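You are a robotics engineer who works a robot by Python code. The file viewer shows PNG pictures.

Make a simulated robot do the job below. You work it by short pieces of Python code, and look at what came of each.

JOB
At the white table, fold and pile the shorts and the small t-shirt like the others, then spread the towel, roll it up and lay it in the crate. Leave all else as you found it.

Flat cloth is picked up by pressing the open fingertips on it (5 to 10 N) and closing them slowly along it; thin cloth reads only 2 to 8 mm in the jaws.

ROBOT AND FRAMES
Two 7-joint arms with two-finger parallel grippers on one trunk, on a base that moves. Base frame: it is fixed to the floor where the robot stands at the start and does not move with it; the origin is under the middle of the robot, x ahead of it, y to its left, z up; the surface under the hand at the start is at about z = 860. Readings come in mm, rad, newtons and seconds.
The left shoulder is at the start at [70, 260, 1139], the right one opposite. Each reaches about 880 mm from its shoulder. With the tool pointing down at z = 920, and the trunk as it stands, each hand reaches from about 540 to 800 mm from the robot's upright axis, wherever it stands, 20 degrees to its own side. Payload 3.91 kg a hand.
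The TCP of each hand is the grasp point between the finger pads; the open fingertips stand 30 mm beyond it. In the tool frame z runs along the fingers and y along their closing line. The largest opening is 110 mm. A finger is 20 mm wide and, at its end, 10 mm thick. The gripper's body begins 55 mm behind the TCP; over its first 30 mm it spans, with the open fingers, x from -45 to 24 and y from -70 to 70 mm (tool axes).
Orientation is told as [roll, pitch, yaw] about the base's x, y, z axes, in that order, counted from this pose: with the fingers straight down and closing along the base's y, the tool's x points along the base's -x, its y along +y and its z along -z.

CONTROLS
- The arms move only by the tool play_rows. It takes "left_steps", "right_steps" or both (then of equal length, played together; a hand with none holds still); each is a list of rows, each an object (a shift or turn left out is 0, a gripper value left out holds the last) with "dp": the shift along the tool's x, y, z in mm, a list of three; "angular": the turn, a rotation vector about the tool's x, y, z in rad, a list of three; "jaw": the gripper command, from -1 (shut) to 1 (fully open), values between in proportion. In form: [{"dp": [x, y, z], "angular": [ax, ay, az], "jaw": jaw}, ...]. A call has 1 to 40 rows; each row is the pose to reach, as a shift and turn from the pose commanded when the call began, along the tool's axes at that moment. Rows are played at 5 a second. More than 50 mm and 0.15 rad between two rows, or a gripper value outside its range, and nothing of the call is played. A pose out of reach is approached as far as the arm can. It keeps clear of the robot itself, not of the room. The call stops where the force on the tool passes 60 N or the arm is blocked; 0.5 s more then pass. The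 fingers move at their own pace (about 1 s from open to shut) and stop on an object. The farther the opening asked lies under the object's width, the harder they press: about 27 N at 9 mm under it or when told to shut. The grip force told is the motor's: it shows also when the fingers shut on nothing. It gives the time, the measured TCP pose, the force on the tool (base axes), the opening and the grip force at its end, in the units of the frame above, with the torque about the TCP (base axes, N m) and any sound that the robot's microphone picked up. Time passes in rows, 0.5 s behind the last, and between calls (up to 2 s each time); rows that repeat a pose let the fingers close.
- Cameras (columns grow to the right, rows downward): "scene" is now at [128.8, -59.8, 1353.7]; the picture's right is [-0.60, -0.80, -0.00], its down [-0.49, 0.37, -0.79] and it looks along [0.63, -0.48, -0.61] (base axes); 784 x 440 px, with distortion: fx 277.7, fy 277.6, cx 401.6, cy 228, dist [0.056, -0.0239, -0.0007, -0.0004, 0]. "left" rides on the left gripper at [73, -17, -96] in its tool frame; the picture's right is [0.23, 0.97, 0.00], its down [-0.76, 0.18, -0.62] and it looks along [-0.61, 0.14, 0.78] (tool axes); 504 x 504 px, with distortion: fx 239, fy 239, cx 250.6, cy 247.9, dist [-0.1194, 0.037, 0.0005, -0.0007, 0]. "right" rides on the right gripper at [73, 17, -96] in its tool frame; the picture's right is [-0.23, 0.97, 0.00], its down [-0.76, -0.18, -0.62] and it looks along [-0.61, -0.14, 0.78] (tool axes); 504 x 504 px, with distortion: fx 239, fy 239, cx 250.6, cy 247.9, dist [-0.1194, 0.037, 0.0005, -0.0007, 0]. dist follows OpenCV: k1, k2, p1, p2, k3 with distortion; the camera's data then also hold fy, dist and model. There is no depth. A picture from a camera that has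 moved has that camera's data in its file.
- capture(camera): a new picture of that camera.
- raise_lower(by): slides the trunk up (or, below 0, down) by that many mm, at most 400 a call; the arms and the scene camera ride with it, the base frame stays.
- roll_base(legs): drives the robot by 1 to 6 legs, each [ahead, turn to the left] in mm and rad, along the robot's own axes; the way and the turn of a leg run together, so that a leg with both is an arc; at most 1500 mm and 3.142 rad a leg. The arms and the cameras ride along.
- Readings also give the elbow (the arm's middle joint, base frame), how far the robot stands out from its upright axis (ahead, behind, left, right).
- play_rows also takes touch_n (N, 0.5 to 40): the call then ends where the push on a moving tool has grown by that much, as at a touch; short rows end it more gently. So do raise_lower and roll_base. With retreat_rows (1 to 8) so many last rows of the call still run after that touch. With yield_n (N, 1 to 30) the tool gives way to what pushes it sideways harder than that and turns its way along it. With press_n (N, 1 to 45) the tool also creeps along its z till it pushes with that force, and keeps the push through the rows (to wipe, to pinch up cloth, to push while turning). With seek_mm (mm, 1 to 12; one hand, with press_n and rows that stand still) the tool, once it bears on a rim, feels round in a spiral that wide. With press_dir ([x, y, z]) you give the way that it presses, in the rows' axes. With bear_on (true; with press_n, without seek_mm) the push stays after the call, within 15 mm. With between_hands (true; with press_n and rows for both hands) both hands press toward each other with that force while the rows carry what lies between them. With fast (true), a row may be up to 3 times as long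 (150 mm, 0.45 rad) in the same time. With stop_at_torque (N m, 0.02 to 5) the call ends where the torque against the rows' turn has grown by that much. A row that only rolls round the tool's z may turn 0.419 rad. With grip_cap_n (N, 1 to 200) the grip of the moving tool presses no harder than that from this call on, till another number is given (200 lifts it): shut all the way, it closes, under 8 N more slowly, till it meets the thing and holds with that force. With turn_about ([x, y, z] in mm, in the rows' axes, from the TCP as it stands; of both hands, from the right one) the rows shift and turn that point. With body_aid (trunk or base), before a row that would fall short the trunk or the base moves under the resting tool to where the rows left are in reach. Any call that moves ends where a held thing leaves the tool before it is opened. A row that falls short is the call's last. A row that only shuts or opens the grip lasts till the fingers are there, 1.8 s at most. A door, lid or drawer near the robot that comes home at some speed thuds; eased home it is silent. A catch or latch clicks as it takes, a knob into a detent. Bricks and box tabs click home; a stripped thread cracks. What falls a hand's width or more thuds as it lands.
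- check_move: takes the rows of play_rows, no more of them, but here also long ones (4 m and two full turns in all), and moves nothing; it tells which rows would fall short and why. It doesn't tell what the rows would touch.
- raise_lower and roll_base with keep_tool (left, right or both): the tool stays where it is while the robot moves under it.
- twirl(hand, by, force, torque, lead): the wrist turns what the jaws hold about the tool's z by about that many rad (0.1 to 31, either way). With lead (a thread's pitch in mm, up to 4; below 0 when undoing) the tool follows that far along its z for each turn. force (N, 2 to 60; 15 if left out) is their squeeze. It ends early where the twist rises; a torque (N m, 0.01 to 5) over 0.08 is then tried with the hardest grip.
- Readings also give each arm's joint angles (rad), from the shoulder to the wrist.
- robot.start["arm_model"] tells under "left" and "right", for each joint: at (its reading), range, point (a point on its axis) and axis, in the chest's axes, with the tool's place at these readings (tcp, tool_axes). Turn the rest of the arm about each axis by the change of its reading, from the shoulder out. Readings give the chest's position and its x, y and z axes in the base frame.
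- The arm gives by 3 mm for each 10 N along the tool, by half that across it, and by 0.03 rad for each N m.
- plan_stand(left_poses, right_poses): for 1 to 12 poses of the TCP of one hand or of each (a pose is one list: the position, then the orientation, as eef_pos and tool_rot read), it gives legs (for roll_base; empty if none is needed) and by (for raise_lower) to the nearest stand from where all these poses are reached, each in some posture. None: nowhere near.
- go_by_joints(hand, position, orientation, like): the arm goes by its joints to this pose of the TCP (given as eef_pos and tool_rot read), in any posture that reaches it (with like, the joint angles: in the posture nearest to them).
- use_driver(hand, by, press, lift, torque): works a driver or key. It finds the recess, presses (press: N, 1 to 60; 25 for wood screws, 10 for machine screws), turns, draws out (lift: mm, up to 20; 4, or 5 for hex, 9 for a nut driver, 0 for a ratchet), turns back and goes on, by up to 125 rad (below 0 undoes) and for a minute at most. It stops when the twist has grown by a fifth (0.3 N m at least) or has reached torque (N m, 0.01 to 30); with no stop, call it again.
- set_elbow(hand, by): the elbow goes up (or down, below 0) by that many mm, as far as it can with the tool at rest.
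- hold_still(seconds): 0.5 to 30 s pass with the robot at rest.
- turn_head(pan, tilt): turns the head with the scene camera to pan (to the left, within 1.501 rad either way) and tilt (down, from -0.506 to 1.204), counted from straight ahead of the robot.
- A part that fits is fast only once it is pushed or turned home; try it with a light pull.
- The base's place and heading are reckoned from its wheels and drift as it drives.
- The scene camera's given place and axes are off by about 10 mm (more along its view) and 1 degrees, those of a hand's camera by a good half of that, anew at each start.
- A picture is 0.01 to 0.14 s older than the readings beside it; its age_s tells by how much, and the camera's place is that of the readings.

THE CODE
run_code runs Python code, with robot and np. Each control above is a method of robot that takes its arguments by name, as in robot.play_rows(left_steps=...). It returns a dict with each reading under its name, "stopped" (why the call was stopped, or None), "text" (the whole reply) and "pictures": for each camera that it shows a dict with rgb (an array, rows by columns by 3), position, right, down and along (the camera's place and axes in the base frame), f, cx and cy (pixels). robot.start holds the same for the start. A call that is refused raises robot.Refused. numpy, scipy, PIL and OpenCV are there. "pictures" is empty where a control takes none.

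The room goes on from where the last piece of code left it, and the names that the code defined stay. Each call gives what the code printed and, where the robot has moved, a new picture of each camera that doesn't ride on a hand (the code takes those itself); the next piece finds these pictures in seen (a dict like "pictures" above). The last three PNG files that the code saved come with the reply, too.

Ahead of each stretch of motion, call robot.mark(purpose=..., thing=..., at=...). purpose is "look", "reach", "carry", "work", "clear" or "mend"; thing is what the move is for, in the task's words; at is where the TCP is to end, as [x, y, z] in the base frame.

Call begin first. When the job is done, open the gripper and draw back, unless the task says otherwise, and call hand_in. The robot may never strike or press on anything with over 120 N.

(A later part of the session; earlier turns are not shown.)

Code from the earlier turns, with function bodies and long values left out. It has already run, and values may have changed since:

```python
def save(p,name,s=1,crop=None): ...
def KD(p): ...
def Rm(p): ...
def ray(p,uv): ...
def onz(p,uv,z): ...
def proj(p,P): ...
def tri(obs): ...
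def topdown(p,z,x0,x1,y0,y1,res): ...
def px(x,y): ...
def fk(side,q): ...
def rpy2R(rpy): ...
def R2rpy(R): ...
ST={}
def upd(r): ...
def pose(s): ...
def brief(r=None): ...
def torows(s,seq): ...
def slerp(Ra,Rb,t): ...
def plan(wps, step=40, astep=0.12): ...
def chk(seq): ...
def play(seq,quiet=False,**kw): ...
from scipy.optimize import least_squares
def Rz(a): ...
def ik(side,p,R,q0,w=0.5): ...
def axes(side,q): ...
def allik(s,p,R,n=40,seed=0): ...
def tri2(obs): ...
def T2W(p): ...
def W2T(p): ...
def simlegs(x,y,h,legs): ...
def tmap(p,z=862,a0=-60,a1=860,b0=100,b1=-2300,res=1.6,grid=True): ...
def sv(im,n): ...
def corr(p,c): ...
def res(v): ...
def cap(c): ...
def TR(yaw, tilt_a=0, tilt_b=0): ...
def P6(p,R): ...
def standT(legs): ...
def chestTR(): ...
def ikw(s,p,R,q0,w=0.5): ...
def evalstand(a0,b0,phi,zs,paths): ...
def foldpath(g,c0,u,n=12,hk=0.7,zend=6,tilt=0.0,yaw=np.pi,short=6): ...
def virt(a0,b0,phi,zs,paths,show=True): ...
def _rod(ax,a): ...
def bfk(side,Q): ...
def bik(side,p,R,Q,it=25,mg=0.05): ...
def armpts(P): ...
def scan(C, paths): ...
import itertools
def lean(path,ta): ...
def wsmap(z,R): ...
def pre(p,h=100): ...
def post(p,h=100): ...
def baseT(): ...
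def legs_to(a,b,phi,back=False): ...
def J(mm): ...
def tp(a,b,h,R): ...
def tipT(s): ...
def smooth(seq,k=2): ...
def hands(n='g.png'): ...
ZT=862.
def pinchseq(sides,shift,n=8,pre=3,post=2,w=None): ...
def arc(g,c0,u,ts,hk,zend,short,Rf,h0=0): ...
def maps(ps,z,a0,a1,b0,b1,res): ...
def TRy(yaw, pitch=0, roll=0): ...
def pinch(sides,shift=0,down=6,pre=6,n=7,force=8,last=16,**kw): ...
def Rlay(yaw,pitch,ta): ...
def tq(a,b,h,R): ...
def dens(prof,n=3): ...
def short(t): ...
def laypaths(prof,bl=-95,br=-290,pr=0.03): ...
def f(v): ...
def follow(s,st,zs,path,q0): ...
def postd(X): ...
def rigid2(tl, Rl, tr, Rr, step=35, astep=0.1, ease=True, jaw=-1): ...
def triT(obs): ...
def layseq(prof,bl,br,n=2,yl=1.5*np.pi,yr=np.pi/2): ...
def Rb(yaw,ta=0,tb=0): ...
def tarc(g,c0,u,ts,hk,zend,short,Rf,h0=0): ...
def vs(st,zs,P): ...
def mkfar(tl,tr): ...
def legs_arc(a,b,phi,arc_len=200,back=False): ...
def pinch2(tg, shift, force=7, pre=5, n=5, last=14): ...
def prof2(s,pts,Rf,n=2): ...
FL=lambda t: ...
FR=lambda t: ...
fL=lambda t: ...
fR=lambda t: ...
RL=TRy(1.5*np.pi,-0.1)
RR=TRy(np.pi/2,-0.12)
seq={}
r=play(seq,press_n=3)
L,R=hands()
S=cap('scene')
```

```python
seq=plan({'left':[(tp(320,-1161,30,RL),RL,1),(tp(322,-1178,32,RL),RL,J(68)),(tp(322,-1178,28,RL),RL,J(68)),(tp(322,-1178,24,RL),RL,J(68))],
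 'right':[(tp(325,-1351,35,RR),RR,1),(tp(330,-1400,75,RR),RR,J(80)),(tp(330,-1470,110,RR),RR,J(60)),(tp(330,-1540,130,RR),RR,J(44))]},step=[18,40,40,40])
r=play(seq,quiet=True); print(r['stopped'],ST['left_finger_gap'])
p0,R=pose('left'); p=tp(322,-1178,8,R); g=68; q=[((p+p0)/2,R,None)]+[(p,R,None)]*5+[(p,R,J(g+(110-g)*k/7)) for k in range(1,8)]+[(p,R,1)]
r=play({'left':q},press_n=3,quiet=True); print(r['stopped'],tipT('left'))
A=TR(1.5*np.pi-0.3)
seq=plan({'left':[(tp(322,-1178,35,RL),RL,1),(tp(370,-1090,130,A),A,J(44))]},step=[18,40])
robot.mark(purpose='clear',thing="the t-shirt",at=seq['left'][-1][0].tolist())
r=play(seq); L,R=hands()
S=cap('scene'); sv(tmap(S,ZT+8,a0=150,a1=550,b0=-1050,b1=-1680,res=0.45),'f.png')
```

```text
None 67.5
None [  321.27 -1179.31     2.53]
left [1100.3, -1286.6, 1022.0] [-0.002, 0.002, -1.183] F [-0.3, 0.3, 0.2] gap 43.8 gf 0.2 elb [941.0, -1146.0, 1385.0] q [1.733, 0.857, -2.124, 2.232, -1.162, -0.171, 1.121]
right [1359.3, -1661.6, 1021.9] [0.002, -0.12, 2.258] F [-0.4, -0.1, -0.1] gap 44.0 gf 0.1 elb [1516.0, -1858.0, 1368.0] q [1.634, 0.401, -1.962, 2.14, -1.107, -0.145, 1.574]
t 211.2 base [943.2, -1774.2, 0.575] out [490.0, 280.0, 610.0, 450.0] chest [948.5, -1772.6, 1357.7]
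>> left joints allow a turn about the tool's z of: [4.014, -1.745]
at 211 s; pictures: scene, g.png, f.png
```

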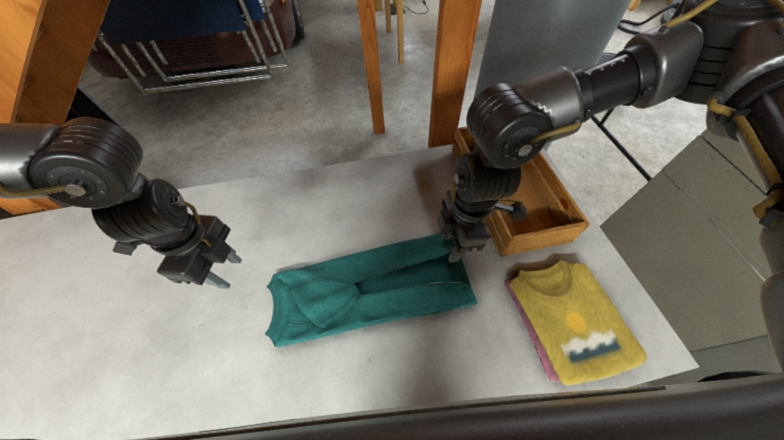

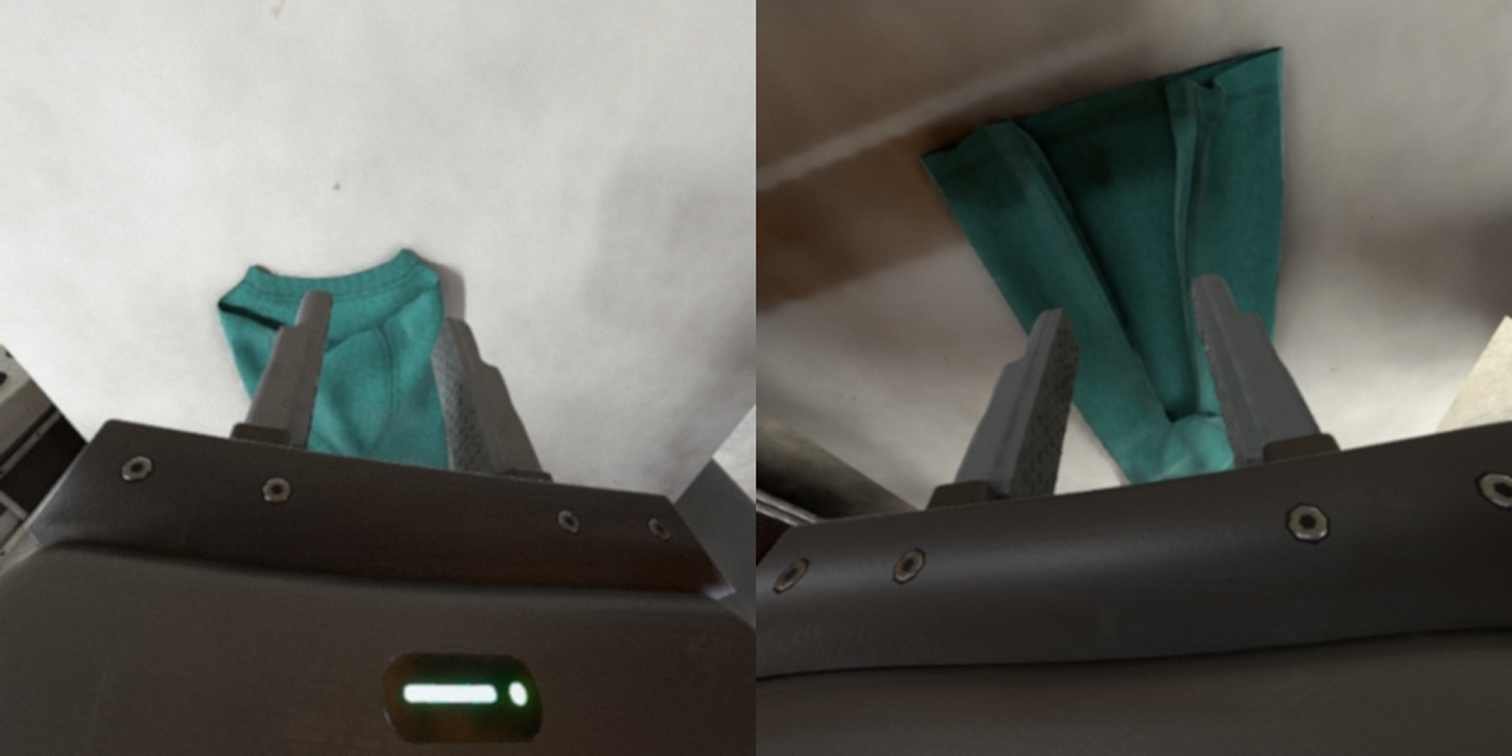

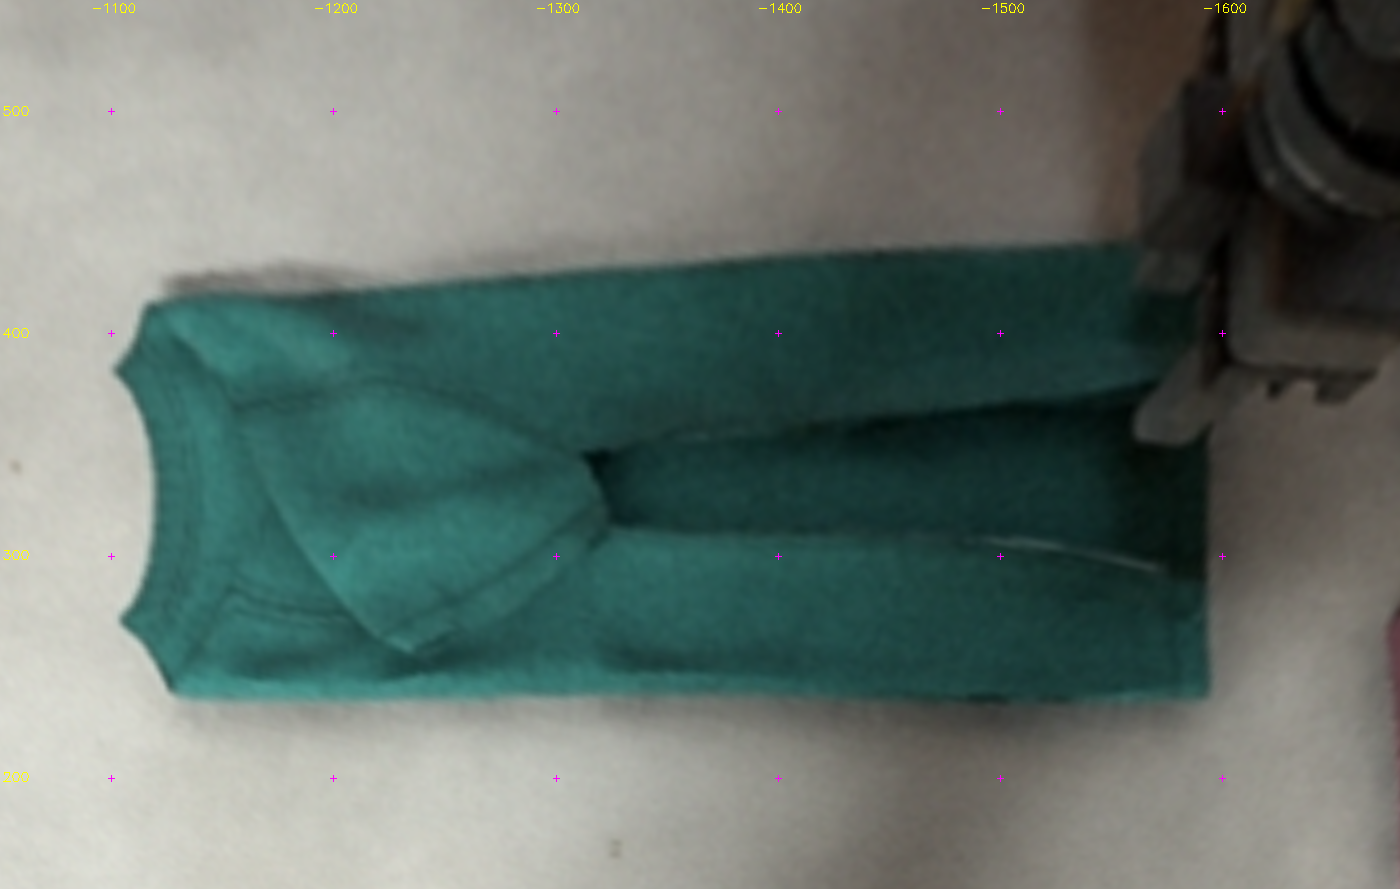

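```python
XU=(1,0.025); XC=(335,-1357)
def crossP(lf,ln,tb0,tb1,n=4):
    ts=np.linspace(0,1,n+1)
    return {'left':tarc((415,-1558),XC,XU,ts,0.7,22,10,lambda t:TR(np.pi,lf,tb1*t)),'right':tarc((262,-1560),XC,XU,ts,0.7,22,10,lambda t:TR(0,ln,tb1*t))}
A0=[-70,-110,-150,-190]; B0=np.arange(-1500,-850,50); PH=np.round(np.arange(-1.5,0.31,0.15),2); ZS=[1358]
C=np.array(list(itertools.product(A0,B0,ZS,PH)))[:,[0,1,3,2]]
QB=np.array([1.5,0.3,-2.0,1.5,-1.1,0,1.0])
colclear=-(C[:,0]-40*np.cos(C[:,2])+105*np.abs(np.sin(C[:,2])))
for lf,ln,tb1 in((-0.1,0.15,0),(0.1,0.3,0),(-0.15,0.1,-0.4),(0.0,0.2,-0.3)):
    P=crossP(lf,ln,0,tb1); sc=[]
    for sl in(slice(0,3),slice(2,5)):
        e,bd,aa=scan(C,{s:q[sl] for s,q in P.items()}); sc.append((e+np.maximum(0,90-bd)+np.maximum(0,130-aa)+np.maximum(0,45-colclear)).reshape(-1,len(PH)))
    tot=sc[0][:,:,None]+sc[1][:,None,:]+10*np.abs(PH[:,None]-PH[None])
    for i in np.argsort(tot.reshape(len(tot),-1).min(1))[:5]:
        j,k=np.unravel_index(tot[i].argmin(),tot[i].shape); print(lf,ln,tb1,C[i*len(PH)][[0,1,3]],PH[j],PH[k],sc[0][i,j].round(),sc[1][i,k].round())
```

```text
-0.1 0.15 0 [ -110. -1100.  1358.] -1.05 -0.6 19.0 3.0
-0.1 0.15 0 [ -150. -1150.  1358.] -0.9 -0.45 15.0 9.0
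-0.1 0.15 0 [ -110. -1150.  1358.] -0.9 -0.6 0.0 34.0
-0.1 0.15 0 [ -110. -1050.  1358.] -1.05 -0.6 33.0 0.0
-0.1 0.15 0 [ -110. -1200.  1358.] -0.75 -0.45 0.0 38.0
0.1 0.3 0 [ -150. -1100.  1358.] -1.05 -0.6 10.0 0.0
0.1 0.3 0 [ -190. -1150.  1358.] -0.9 -0.45 12.0 1.0
0.1 0.3 0 [ -110. -1100.  1358.] -1.05 -0.75 6.0 15.0
0.1 0.3 0 [ -150. -1150.  1358.] -0.9 -0.6 0.0 23.0
0.1 0.3 0 [ -110. -1050.  1358.] -1.05 -0.75 24.0 0.0
-0.15 0.1 -0.4 [ -110. -1000.  1358.] -1.05 -0.45 70.0 33.0
-0.15 0.1 -0.4 [ -110. -1100.  1358.] -0.9 -0.45 28.0 77.0
-0.15 0.1 -0.4 [ -150. -1000.  1358.] -1.05 -0.45 78.0 27.0
-0.15 0.1 -0.4 [ -110. -1050.  1358.] -0.9 -0.45 62.0 50.0
-0.15 0.1 -0.4 [ -150. -1100.  1358.] -0.9 -0.3 63.0 50.0
0.0 0.2 -0.3 [ -150. -1050.  1358.] -1.05 -0.45 40.0 24.0
0.0 0.2 -0.3 [ -110. -1050.  1358.] -1.05 -0.6 28.0 45.0
0.0 0.2 -0.3 [ -110. -1000.  1358.] -1.05 -0.6 63.0 14.0
0.0 0.2 -0.3 [ -110. -1100.  1358.] -0.9 -0.45 20.0 61.0
0.0 0.2 -0.3 [ -150. -1100.  1358.] -0.9 -0.45 33.0 48.0
at 211 s; pictures: none, as the robot has not moved
```

```python
for lf,ln in((0.05,0.3),(0.0,0.22),(0.1,0.35)):
  P=crossP(lf,ln,0,0,n=8)
  for a0,b0,p1,p2 in[(-150,-1110,-1.0,-0.55),(-150,-1140,-0.95,-0.5),(-170,-1130,-0.97,-0.5)]:
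    print(lf,ln,(a0,b0,p1,p2),'\n  1:',vs((a0,b0,p1),1358,{s:pre(q[:5],60) for s,q in P.items()}),'\n  2:',vs((a0,b0,p2),1358,{s:post(q[4:],60) for s,q in P.items()}))
```

```text
0.05 0.3 (-150, -1110, -1.0, -0.55) 
  1: every row is in reach 
  2: every row is in reach
0.05 0.3 (-150, -1140, -0.95, -0.5) 
  1: every row is in reach 
  2: right : row 3 (row 3: joint 5, 7 at its end ; short by 58.0 mm and 0.0 rad)
0.05 0.3 (-170, -1130, -0.97, -0.5) 
  1: every row is in reach 
  2: every row is in reach
0.0 0.22 (-150, -1110, -1.0, -0.55) 
  1: left : row 2 (row 2: joint 3 at its end ; short by 15.0 mm and 0.0 rad) 
  2: every row is in reach
0.0 0.22 (-150, -1140, -0.95, -0.5) 
  1: every row is in reach 
  2: right : row 5 (row 5: the arm would meet the robot's body; short by 11.0 mm and 0.0 rad)
0.0 0.22 (-170, -1130, -0.97, -0.5) 
  1: left : row 2 (row 2: joint 3 at its end ; short by 18.0 mm and 0.0 rad) | right : row 2, 6 (row 2: joint 2 at its end ; short by 14.0 mm and 0.0 rad) 
  2: every row is in reach
0.1 0.35 (-150, -1110, -1.0, -0.55) 
  1: every row is in reach 
  2: every row is in reach
0.1 0.35 (-150, -1140, -0.95, -0.5) 
  1: every row is in reach 
  2: right : row 2, 3, 4 (row 2: joint 5, 7 at its end ; short by 20.0 mm and 0.0 rad)
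0.1 0.35 (-170, -1130, -0.97, -0.5) 
  1: every row is in reach 
  2: every row is in reach
at 211 s; pictures: scene
```

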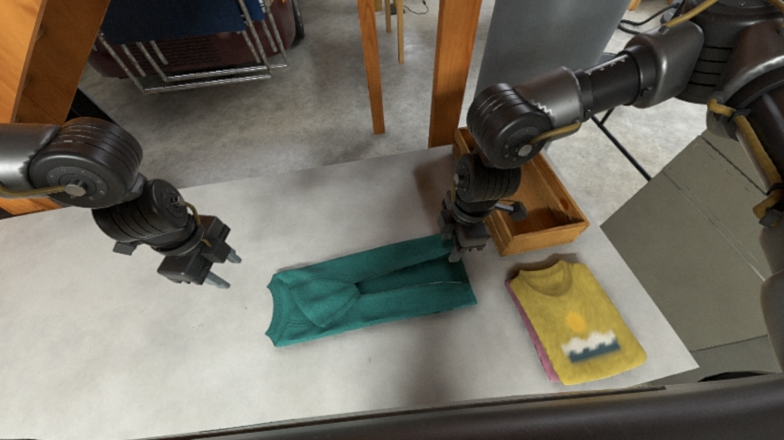

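```python
x,y,h=baseT()
def f(v): return simlegs(x,y,h,[[-95,0],[0,v[0]],[v[1],0],[-90,-1.0-h-v[0]]])[-1][:2]-[-158,-1118]
v=least_squares(f,[-1.5,-150]).x; legs=[[-95.,0.],[0.,float(v[0])],[float(v[1]),0.],[-90.,float(-1.0-h-v[0])]]; print(legs)
Pp=simlegs(x,y,h,legs); print('column clearance',(-(Pp[:,0]-40*np.cos(Pp[:,2])+105*np.abs(np.sin(Pp[:,2])))).min())
```

```text
[[-95.0, 0.0], [0.0, -1.5480124757703235], [-151.78250255912886, 0.0], [-90.0, 0.664653670690053]]
column clearance 28.84214913475671
at 211 s; pictures: none, as the robot has not moved
```

```python
def f(v): return simlegs(x,y,h,[[-115,0],[0,v[0]],[v[1],0],[-70,-1.0-h-v[0]]])[-1][:2]-[-165,-1122]
v=least_squares(f,[-1.5,-150]).x; legs=[[-115.,0.],[0.,float(v[0])],[float(v[1]),0.],[-70.,float(-1.0-h-v[0])]]; print(legs)
Pp=simlegs(x,y,h,legs); print('column clearance',(-(Pp[:,0]-40*np.cos(Pp[:,2])+105*np.abs(np.sin(Pp[:,2])))).min())
robot.mark(purpose='reach',thing="the t-shirt's hem",at=T2W([415,-1565,905]).tolist())
r=upd(robot.roll_base(legs=legs)); brief(r); print(baseT())
S=cap('scene'); L,R=hands(); sv(tmap(S,ZT+6,a0=-30,a1=560,b0=-1050,b1=-1950,res=0.65),'f.png')
```

```text
[[-115.0, 0.0], [0.0, -1.5831874569639577], [-165.09805277385755, 0.0], [-70.0, 0.6998286518836871]]
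column clearance 40.69986208665098
left [1180.4, -1459.6, 1021.6] [-0.002, 0.0, -2.061] F [-0.1, 0.1, 0.1] gap 43.8 gf 0.1 elb [1188.0, -1248.0, 1384.0] q [1.73, 0.855, -2.121, 2.231, -1.164, -0.171, 1.122]
right [1056.5, -1897.6, 1022.5] [-0.002, -0.119, 1.381] F [-0.3, 0.4, -0.1] gap 44.0 gf 0.1 elb [1006.0, -2144.0, 1368.0] q [1.634, 0.4, -1.96, 2.143, -1.11, -0.148, 1.578]
t 219.6 base [708.6, -1652.9, -0.301] out [490.0, 280.0, 610.0, 450.0] chest [708.8, -1651.5, 1357.7]
[ -163.66 -1119.56    -1.  ]
at 220 s; pictures: scene, g.png, f.png
```

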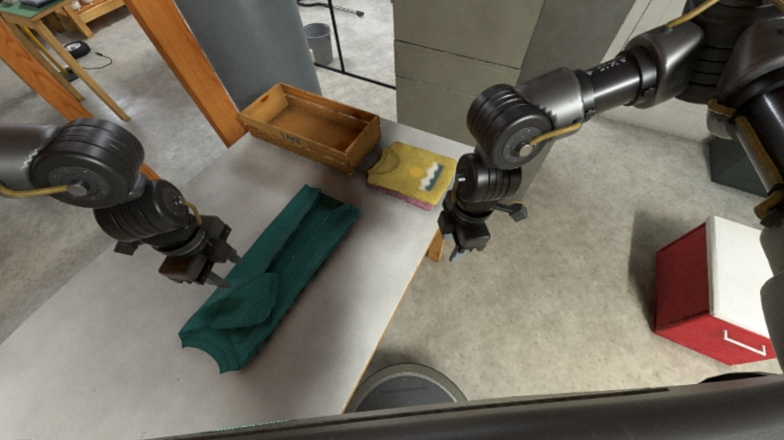

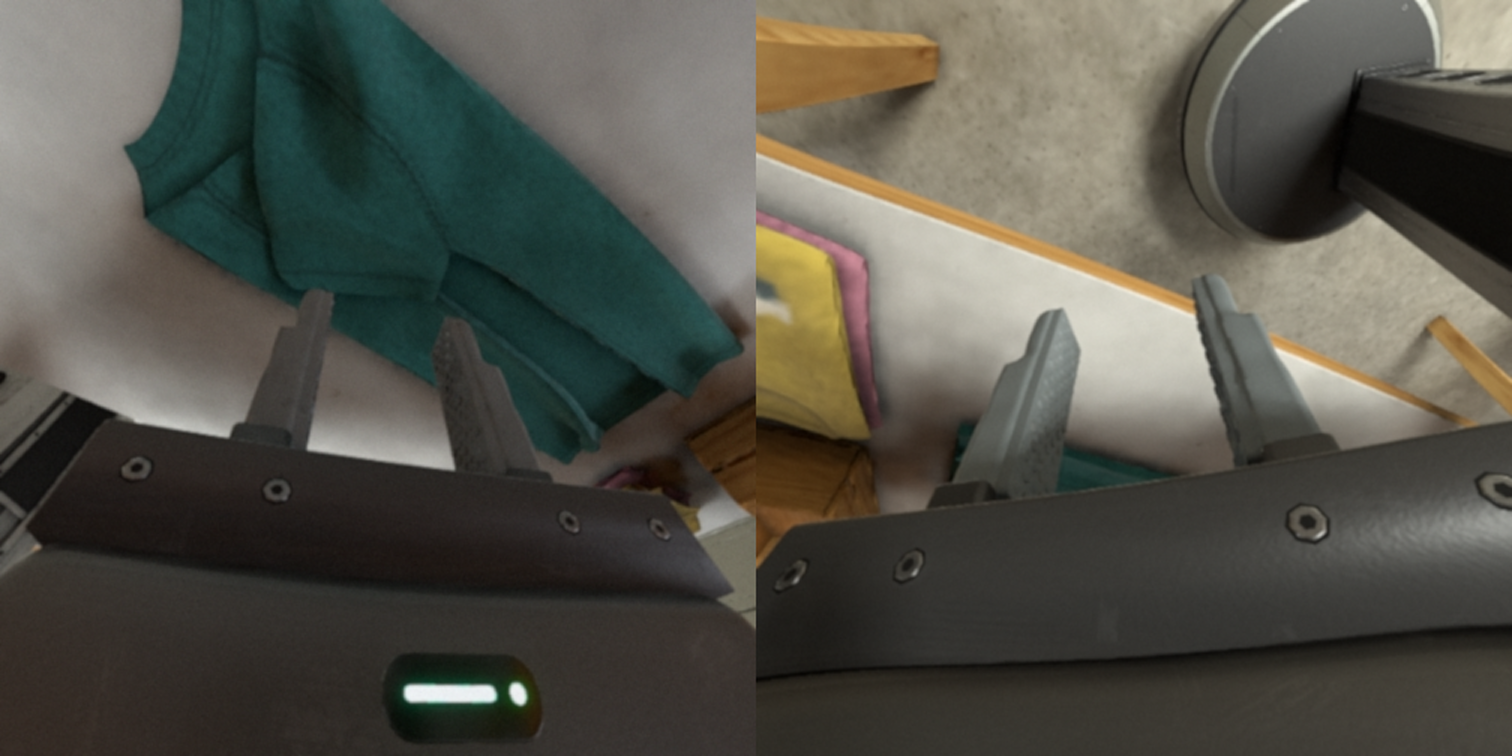

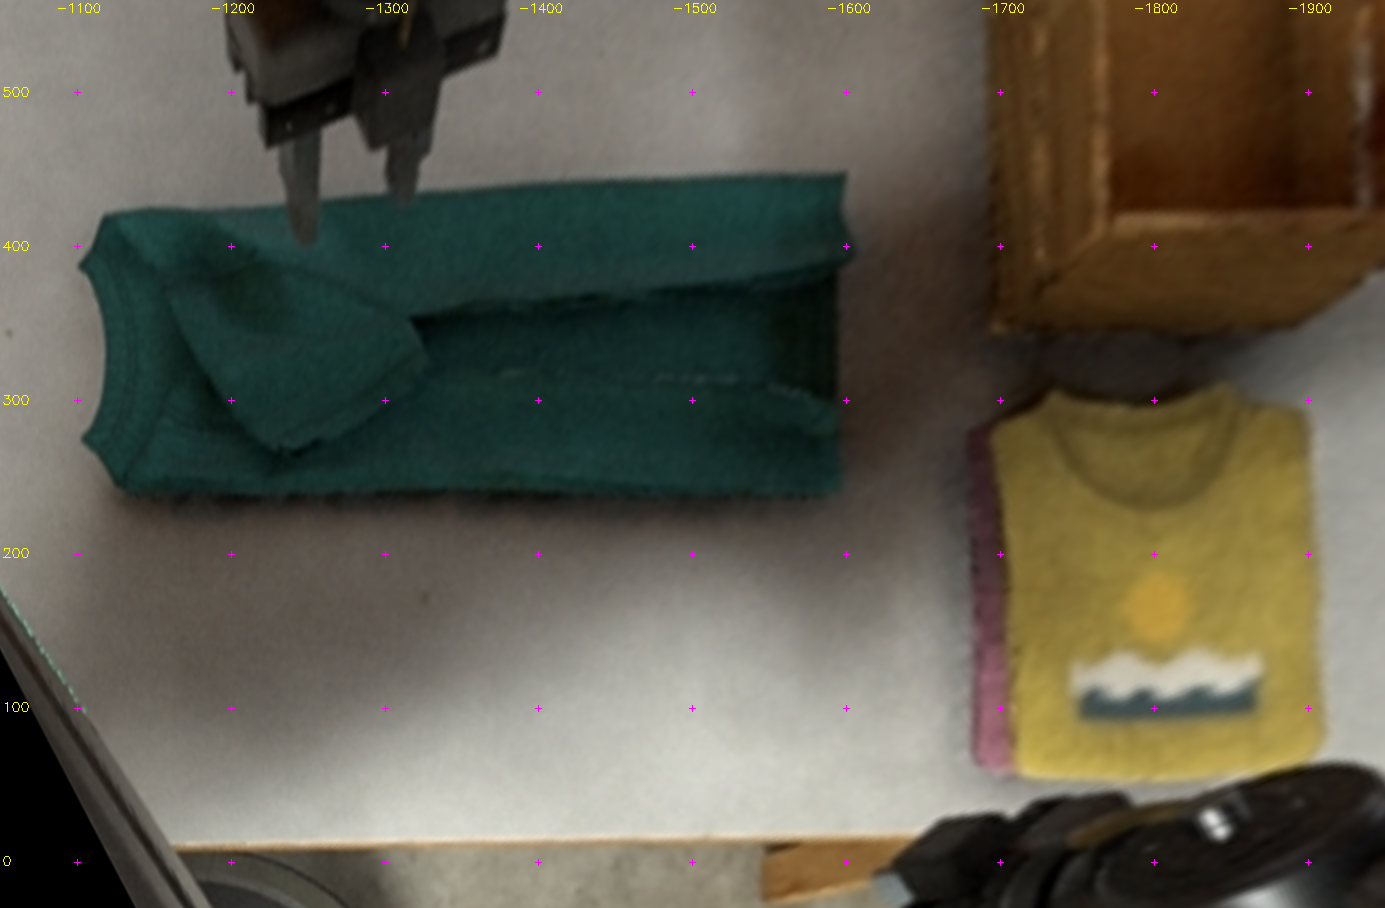

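```python
RL=TR(np.pi+0.02,0.06); RR=TR(0.02,0.3)
seq=smooth(plan({'left':[(tp(420,-1545,60,RL),RL,J(42)),(tp(424,-1567,16,RL),RL,J(42))],'right':[(tp(240,-1565,65,RR),RR,J(42)),(tp(263,-1566,16,RR),RR,J(42))]},step=[38,20],astep=0.12),1)
r=chk({s:q+[(q[-1][0]-[0,0,20],q[-1][1],None)] for s,q in seq.items()})
if 'every row' in r['text']:
    r=play(seq); L,R=hands(); print(tipT('left'),tipT('right'))
    sv(np.hstack([tmap(L,ZT+4,a0=350,a1=500,b0=-1500,b1=-1650,res=0.25),tmap(R,ZT+4,a0=190,a1=340,b0=-1500,b1=-1650,res=0.25)]),'f.png')
```

```text
check(12 rows): left hand would fall short: row 11, 12 (row 11: joint 3 at its end (1 is at the shoulder); short by 7.0 mm and 0.0 rad; another posture of the arm reaches the last pose; with body_aid the robot looks for a place from which the rows are in reach)
at 220 s; pictures: scene
```

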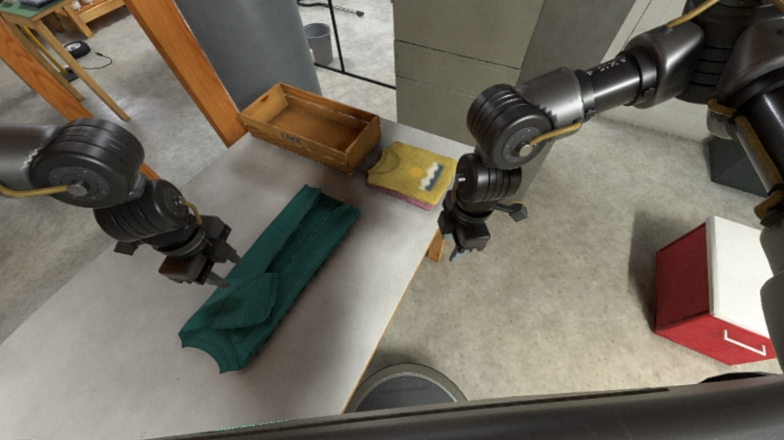

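```python
for lf,ln in((0.2,0.38),(0.28,0.45),(0.35,0.5)):
    RL=TR(np.pi+0.02,lf); RR=TR(0.02,ln)
    seq=smooth(plan({'left':[(tp(420,-1545,60,RL),RL,J(42)),(tp(422,-1567,16,RL),RL,J(42))],'right':[(tp(240,-1565,65,RR),RR,J(42)),(tp(264,-1566,16,RR),RR,J(42))]},step=[38,20],astep=0.12),1)
    r=chk({s:q+[(q[-1][0]-[0,0,24],q[-1][1],None)] for s,q in seq.items()})
    if 'every row' in r['text']:
        print(lf,ln); r=play(seq); L,R=hands(); print(tipT('left'),tipT('right'))
        sv(np.hstack([tmap(L,ZT+4,a0=350,a1=500,b0=-1500,b1=-1650,res=0.25),tmap(R,ZT+4,a0=190,a1=340,b0=-1500,b1=-1650,res=0.25)]),'f.png'); break
```

```text
check(12 rows): every row is in reach
0.2 0.38
left [1440.5, -1624.9, 909.5] [0.005, 0.201, -2.43] F [-0.3, 0.5, 0.1] gap 43.8 gf 0.0 elb [1186.0, -1569.0, 1248.0] q [1.333, -0.045, -2.377, 0.351, -1.002, 0.41, 0.119]
right [1314.4, -1728.5, 909.6] [-0.009, -0.377, 0.719] F [-0.6, 0.2, 0.0] gap 40.9 gf 0.0 elb [1062.0, -1916.0, 1247.0] q [1.288, -0.225, -1.918, 0.775, -0.803, -0.016, 1.599]
t 222.5 base [708.5, -1652.9, -0.301] out [740.0, 280.0, 330.0, 330.0] chest [708.9, -1652.0, 1358.1]
>> left joints allow a turn about the tool's z of: [3.316, -2.967]
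>> right joints allow a turn about the tool's z of: [2.618, -5.061]
[  421.54 -1567.5     16.11] [  263.4  -1566.34    16.03]
at 222 s; pictures: scene, g.png, f.png
```

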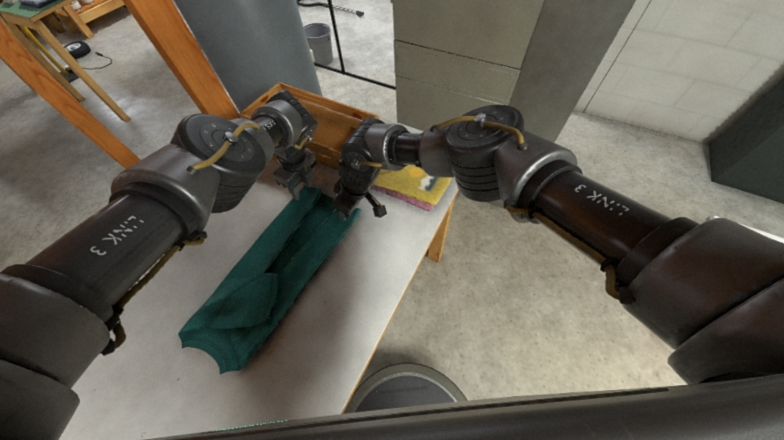

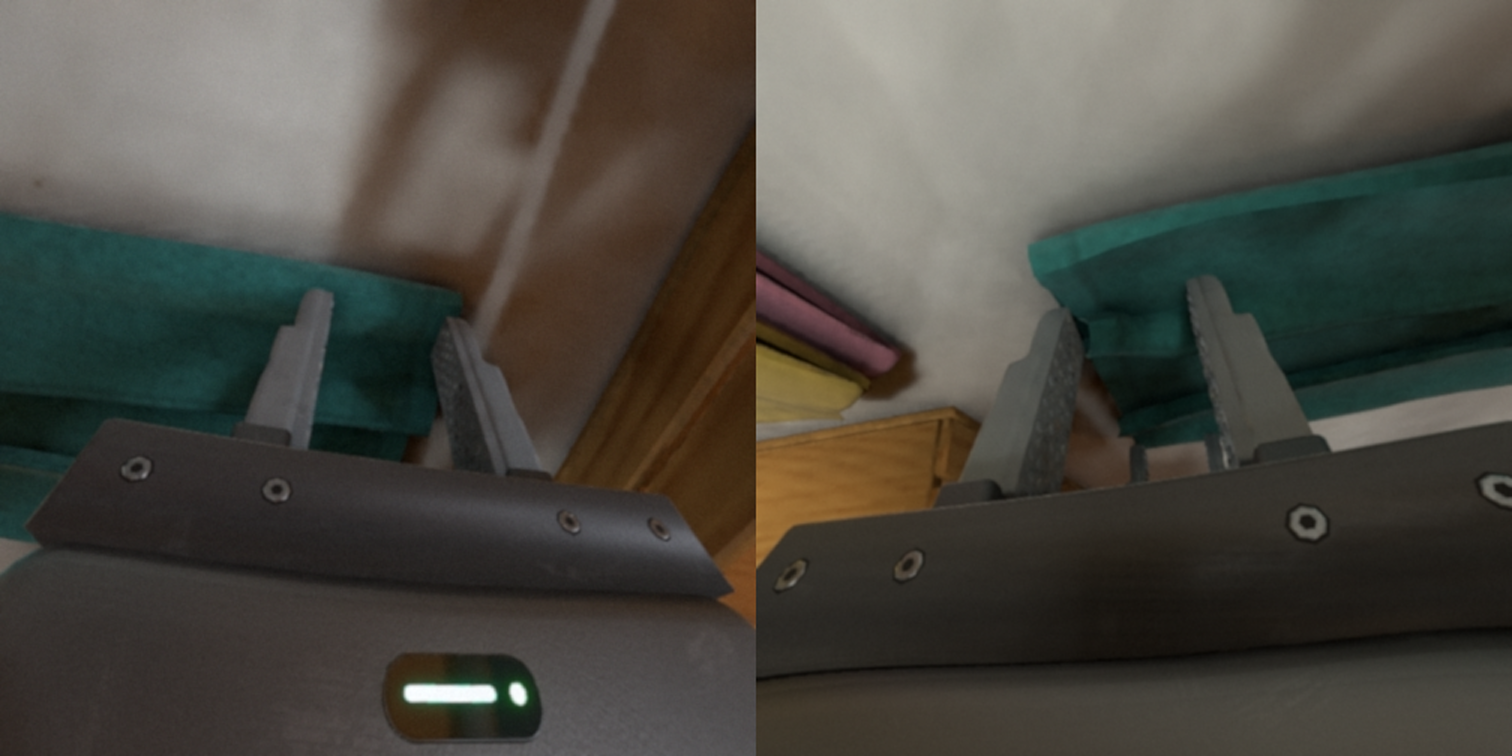

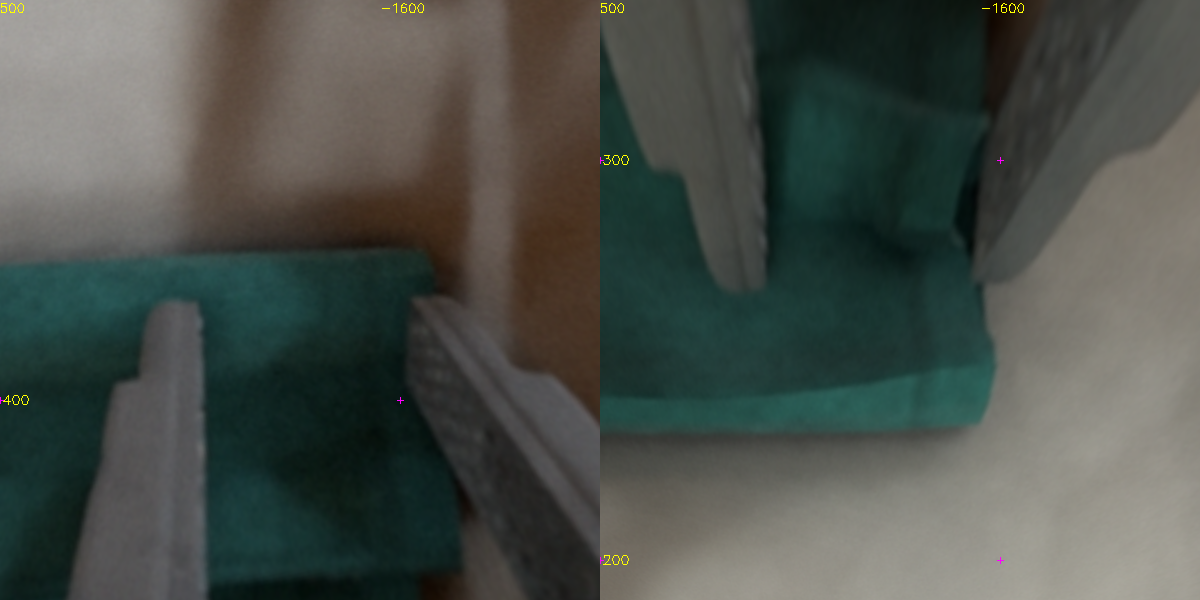

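```python
robot.mark(purpose='work',thing="pinch the t-shirt's hem",at=tp(417,-1552,2,RL).tolist())
r=pinch2({'left':(417,-1569,7),'right':(258,-1566,7)},{'left':-1.0,'right':1.0},force=8,pre=6); gL=tipT('left');gR=tipT('right'); print(gL,gR)
L,R=hands('h.png')
XC=(335,-1352); XU=(1,0.02)
if 3<ST['left_finger_gap']<13 and 3<ST['right_finger_gap']<13:
    fL=lambda t:TR(np.pi+0.02,0.2-0.14*min(1,2*t)); fR=lambda t:TR(0.02,0.38-0.08*min(1,2*t))
    ts=np.r_[0.015,np.linspace(0.05,0.5,11)]
    seq={'left':arc(gL,XC,XU,ts,0.75,25,15,fL,3),'right':arc(gR,XC,XU,ts,0.75,25,15,fR,3)}
    r=chk(seq)
    if 'every row' in r['text']:
        robot.mark(purpose='work',thing="fold the t-shirt's hem to the collar",at=seq['left'][-1][0].tolist())
        r=play(seq); print(tipT('left'),tipT('right'))
L,R=hands()
```

```text
left [1427.6, -1615.4, 896.3] [0.01, 0.199, -2.422] F [1.6, -1.7, 8.2] gap 6.4 gf 4.6 elb [1200.0, -1538.0, 1254.0] q [1.342, 0.052, -2.197, 0.525, -1.026, 0.201, 0.108]
right [1302.1, -1717.3, 895.5] [-0.009, -0.384, 0.716] F [1.1, -1.4, 8.5] gap 7.7 gf 9.8 elb [1057.9, -1914.0, 1235.0] q [1.253, -0.227, -1.911, 0.799, -0.784, -0.07, 1.606]
t 225.6 base [708.6, -1652.9, -0.301] out [730.0, 280.0, 340.0, 330.0] chest [707.3, -1652.4, 1358.1]
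>> left joints allow a turn about the tool's z of: [3.316, -3.491]
>> right joints allow a turn about the tool's z of: [2.618, -5.061]
[  417.66 -1552.05     2.92] [  261.32 -1549.89     1.94]
check(12 rows): every row is in reach
left [1302.9, -1463.8, 1054.1] [-0.003, 0.059, -2.433] F [-0.1, 0.0, 0.1] gap 5.7 gf 3.0 elb [1199.0, -1273.0, 1398.0] q [1.759, 0.784, -2.028, 1.806, -1.253, 0.002, 0.44]
right [1179.6, -1571.3, 1050.1] [-0.002, -0.293, 0.719] F [-0.3, 0.2, -0.1] gap 7.3 gf 9.3 elb [1068.0, -1849.0, 1310.0] q [1.429, -0.41, -1.583, 1.264, -1.333, -0.312, 2.173]
t 229.2 base [708.5, -1652.9, -0.301] out [570.0, 280.0, 590.0, 340.0] chest [709.5, -1652.6, 1357.8]
>> left joints allow a turn about the tool's z of: [3.491, -2.618]
>> right joints allow a turn about the tool's z of: [0.873, -5.236]
[  414.71 -1355.49   161.56] [  258.07 -1359.13   156.49]
at 229 s; pictures: scene, h.png, g.png
```

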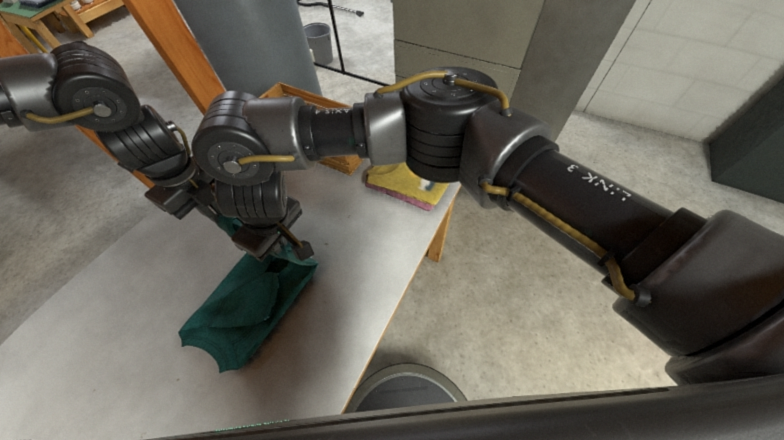

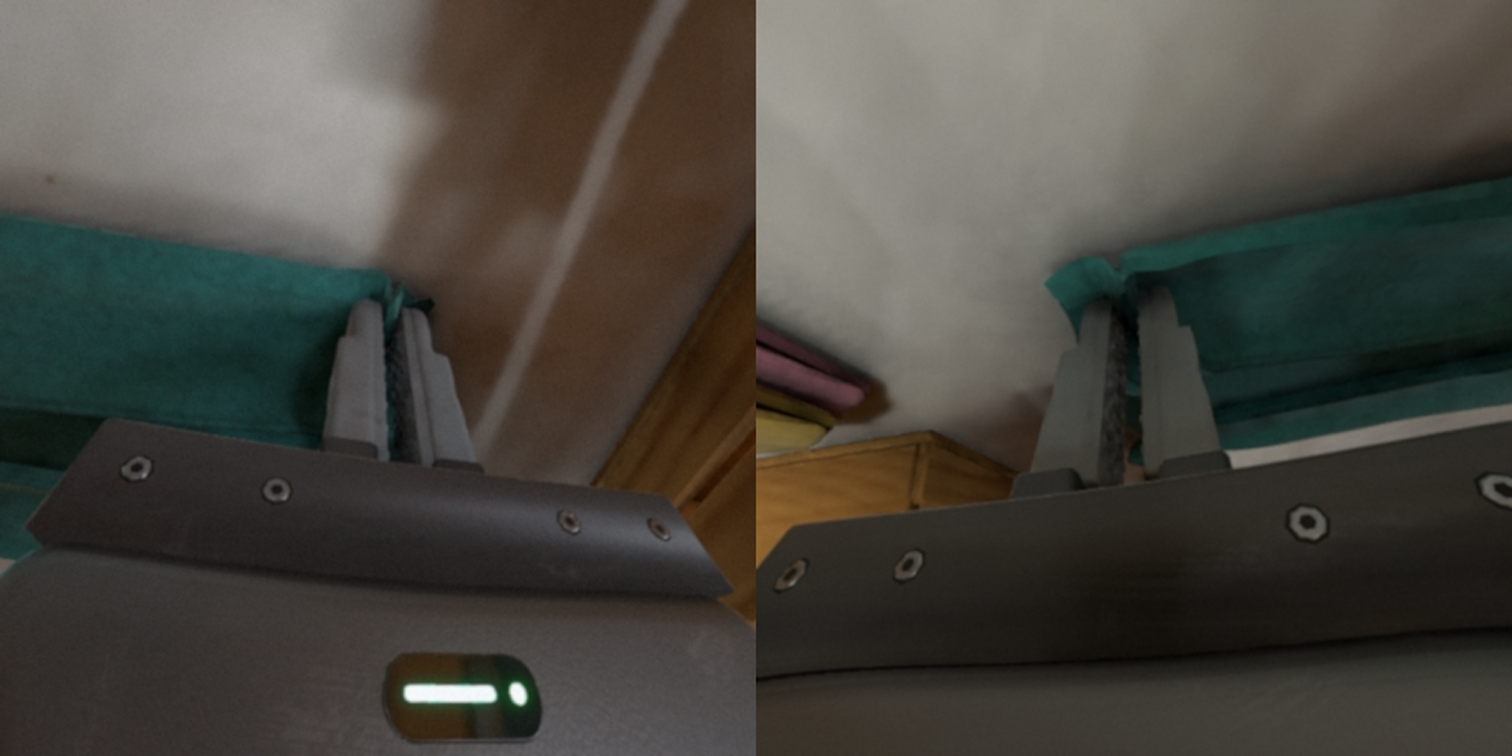

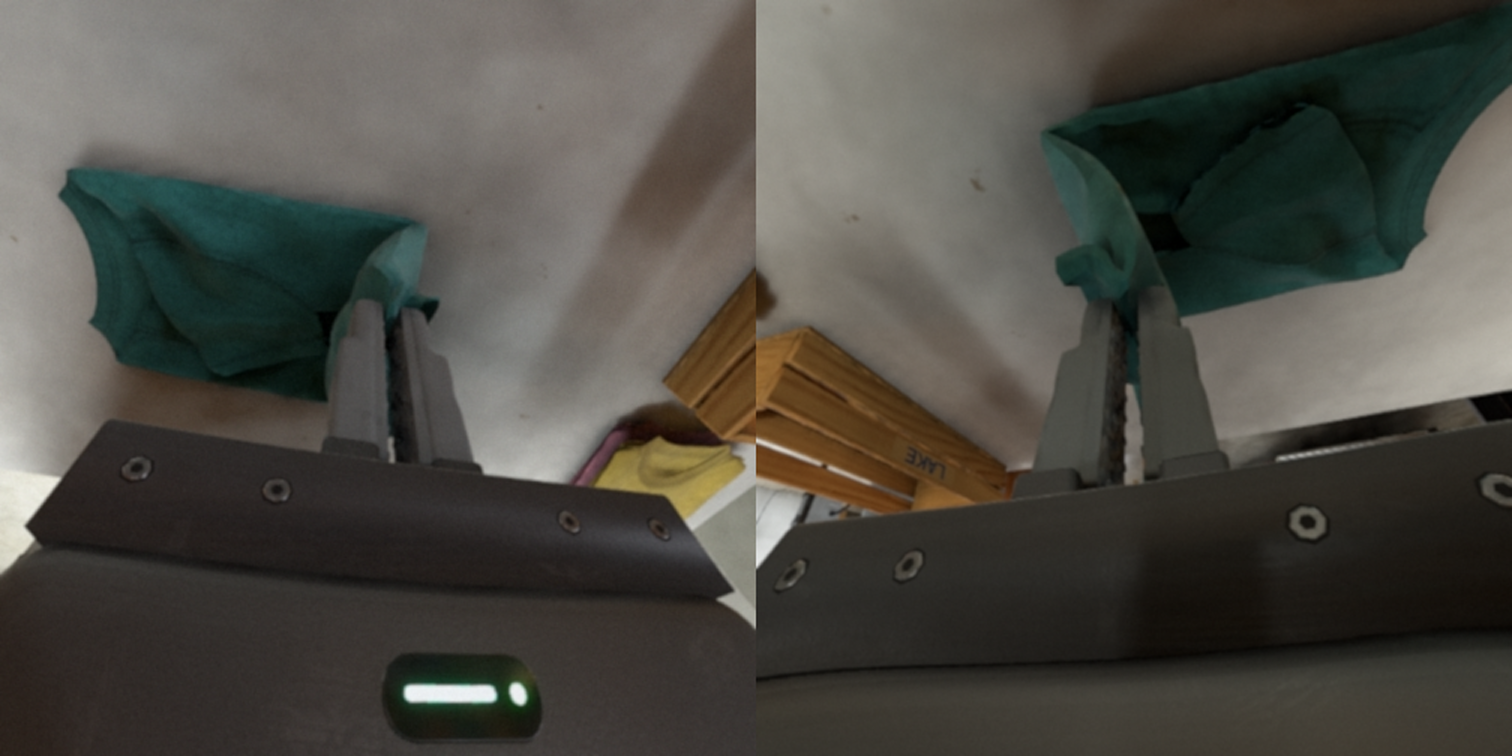

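```python
r=upd(robot.roll_base(legs=[[0,0.47]],keep_tool='both')); brief(r); print(baseT(),tipT('left'),tipT('right'))
ts=np.linspace(0.5,1,11)[1:]
for tb in(-0.5,-0.35,-0.2,0):
    fL=lambda t:TR(np.pi+0.02,0.06,tb*(2*t-1)); fR=lambda t:TR(0.02,0.3,tb*(2*t-1))
    seq={'left':arc(gL,XC,XU,ts,0.75,24,28,fL,3),'right':arc(gR,XC,XU,ts,0.75,24,28,fR,3)}
    r=chk(seq)
    if 'every row' in r['text']:
        print(tb); r=play(seq); print(tipT('left'),tipT('right')); break
L,R=hands(); S=cap('scene'); sv(np.hstack([tmap(p,ZT+10,a0=170,a1=500,b0=-1070,b1=-1400,res=0.66) for p in(S,L,R)]),'f.png')
```

```text
left [1303.8, -1465.7, 1054.5] [-0.005, 0.059, -2.435] F [-0.5, 0.0, -0.2] gap 5.5 gf 3.1 elb [1111.0, -1338.0, 1388.0] q [1.689, 0.03, -2.019, 1.138, -1.222, 0.232, 0.103]
right [1179.8, -1571.5, 1050.8] [-0.007, -0.297, 0.712] F [-0.4, 0.1, -0.1] gap 7.3 gf 9.4 elb [1194.0, -1842.0, 1312.0] q [1.456, 0.098, -1.588, 1.833, -1.461, -0.396, 2.731]
t 233.8 base [710.5, -1652.9, 0.163] out [690.0, 280.0, 330.0, 330.0] chest [709.5, -1652.4, 1356.7]
[ -163.69 -1120.7     -0.53] [  414.19 -1357.47   161.96] [  258.21 -1359.62   157.19]
check(10 rows): right hand would fall short: row 4, 5, 6, 7, 8, 9, 10 (row 4: joint 5, 7 at its end (1 is at the shoulder); short by 19.0 mm and 0.035 rad; no clear posture reaches the last pose from here; it does with the tool turned by [0.349, 0.349, 0.14] rad about the base axes; with body_aid the robot looks for a place from which the rows are in reach)
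check(10 rows): right hand would fall short: row 5, 6, 7, 8, 9, 10 (row 5: joint 5, 7 at its end (1 is at the shoulder); short by 18.0 mm and 0.035 rad; no clear posture reaches the last pose from here; it does with the tool turned by [0.157, -0.192, 0.087] rad about the base axes; with body_aid the robot looks for a place from which the rows are in reach)
check(10 rows): right hand would fall short: row 8, 9, 10 (row 8: joint 2, 5 at its end (1 is at the shoulder); short by 24.0 mm and 0.035 rad; no clear posture reaches the last pose from here; it does with the tool turned by [0.192, 0.175, 0.07] rad about the base axes; with body_aid the robot looks for a place from which the rows are in reach)
check(10 rows): every row is in reach
0
left [1185.8, -1329.3, 916.6] [0.002, 0.058, -2.428] F [-0.5, -0.2, 0.8] gap 5.7 gf 2.2 elb [1053.0, -1183.0, 1308.0] q [1.475, 0.468, -2.082, 1.59, -1.023, -0.154, 0.096]
right [1066.5, -1440.8, 917.7] [-0.007, -0.297, 0.712] F [-0.7, 0.0, 0.7] gap 7.3 gf 9.1 elb [1116.0, -1690.0, 1238.0] q [1.248, -0.347, -1.894, 1.426, -1.216, -0.552, 2.772]
t 237.3 base [710.5, -1652.9, 0.163] out [600.0, 280.0, 490.0, 330.0] chest [709.2, -1652.2, 1356.3]
>> left joints allow a turn about the tool's z of: [3.316, -2.967]
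>> right joints allow a turn about the tool's z of: [0.349, -5.76]
[  410.8  -1177.34    24.07] [  254.82 -1186.68    24.09]
at 237 s; pictures: scene, g.png, f.png
```

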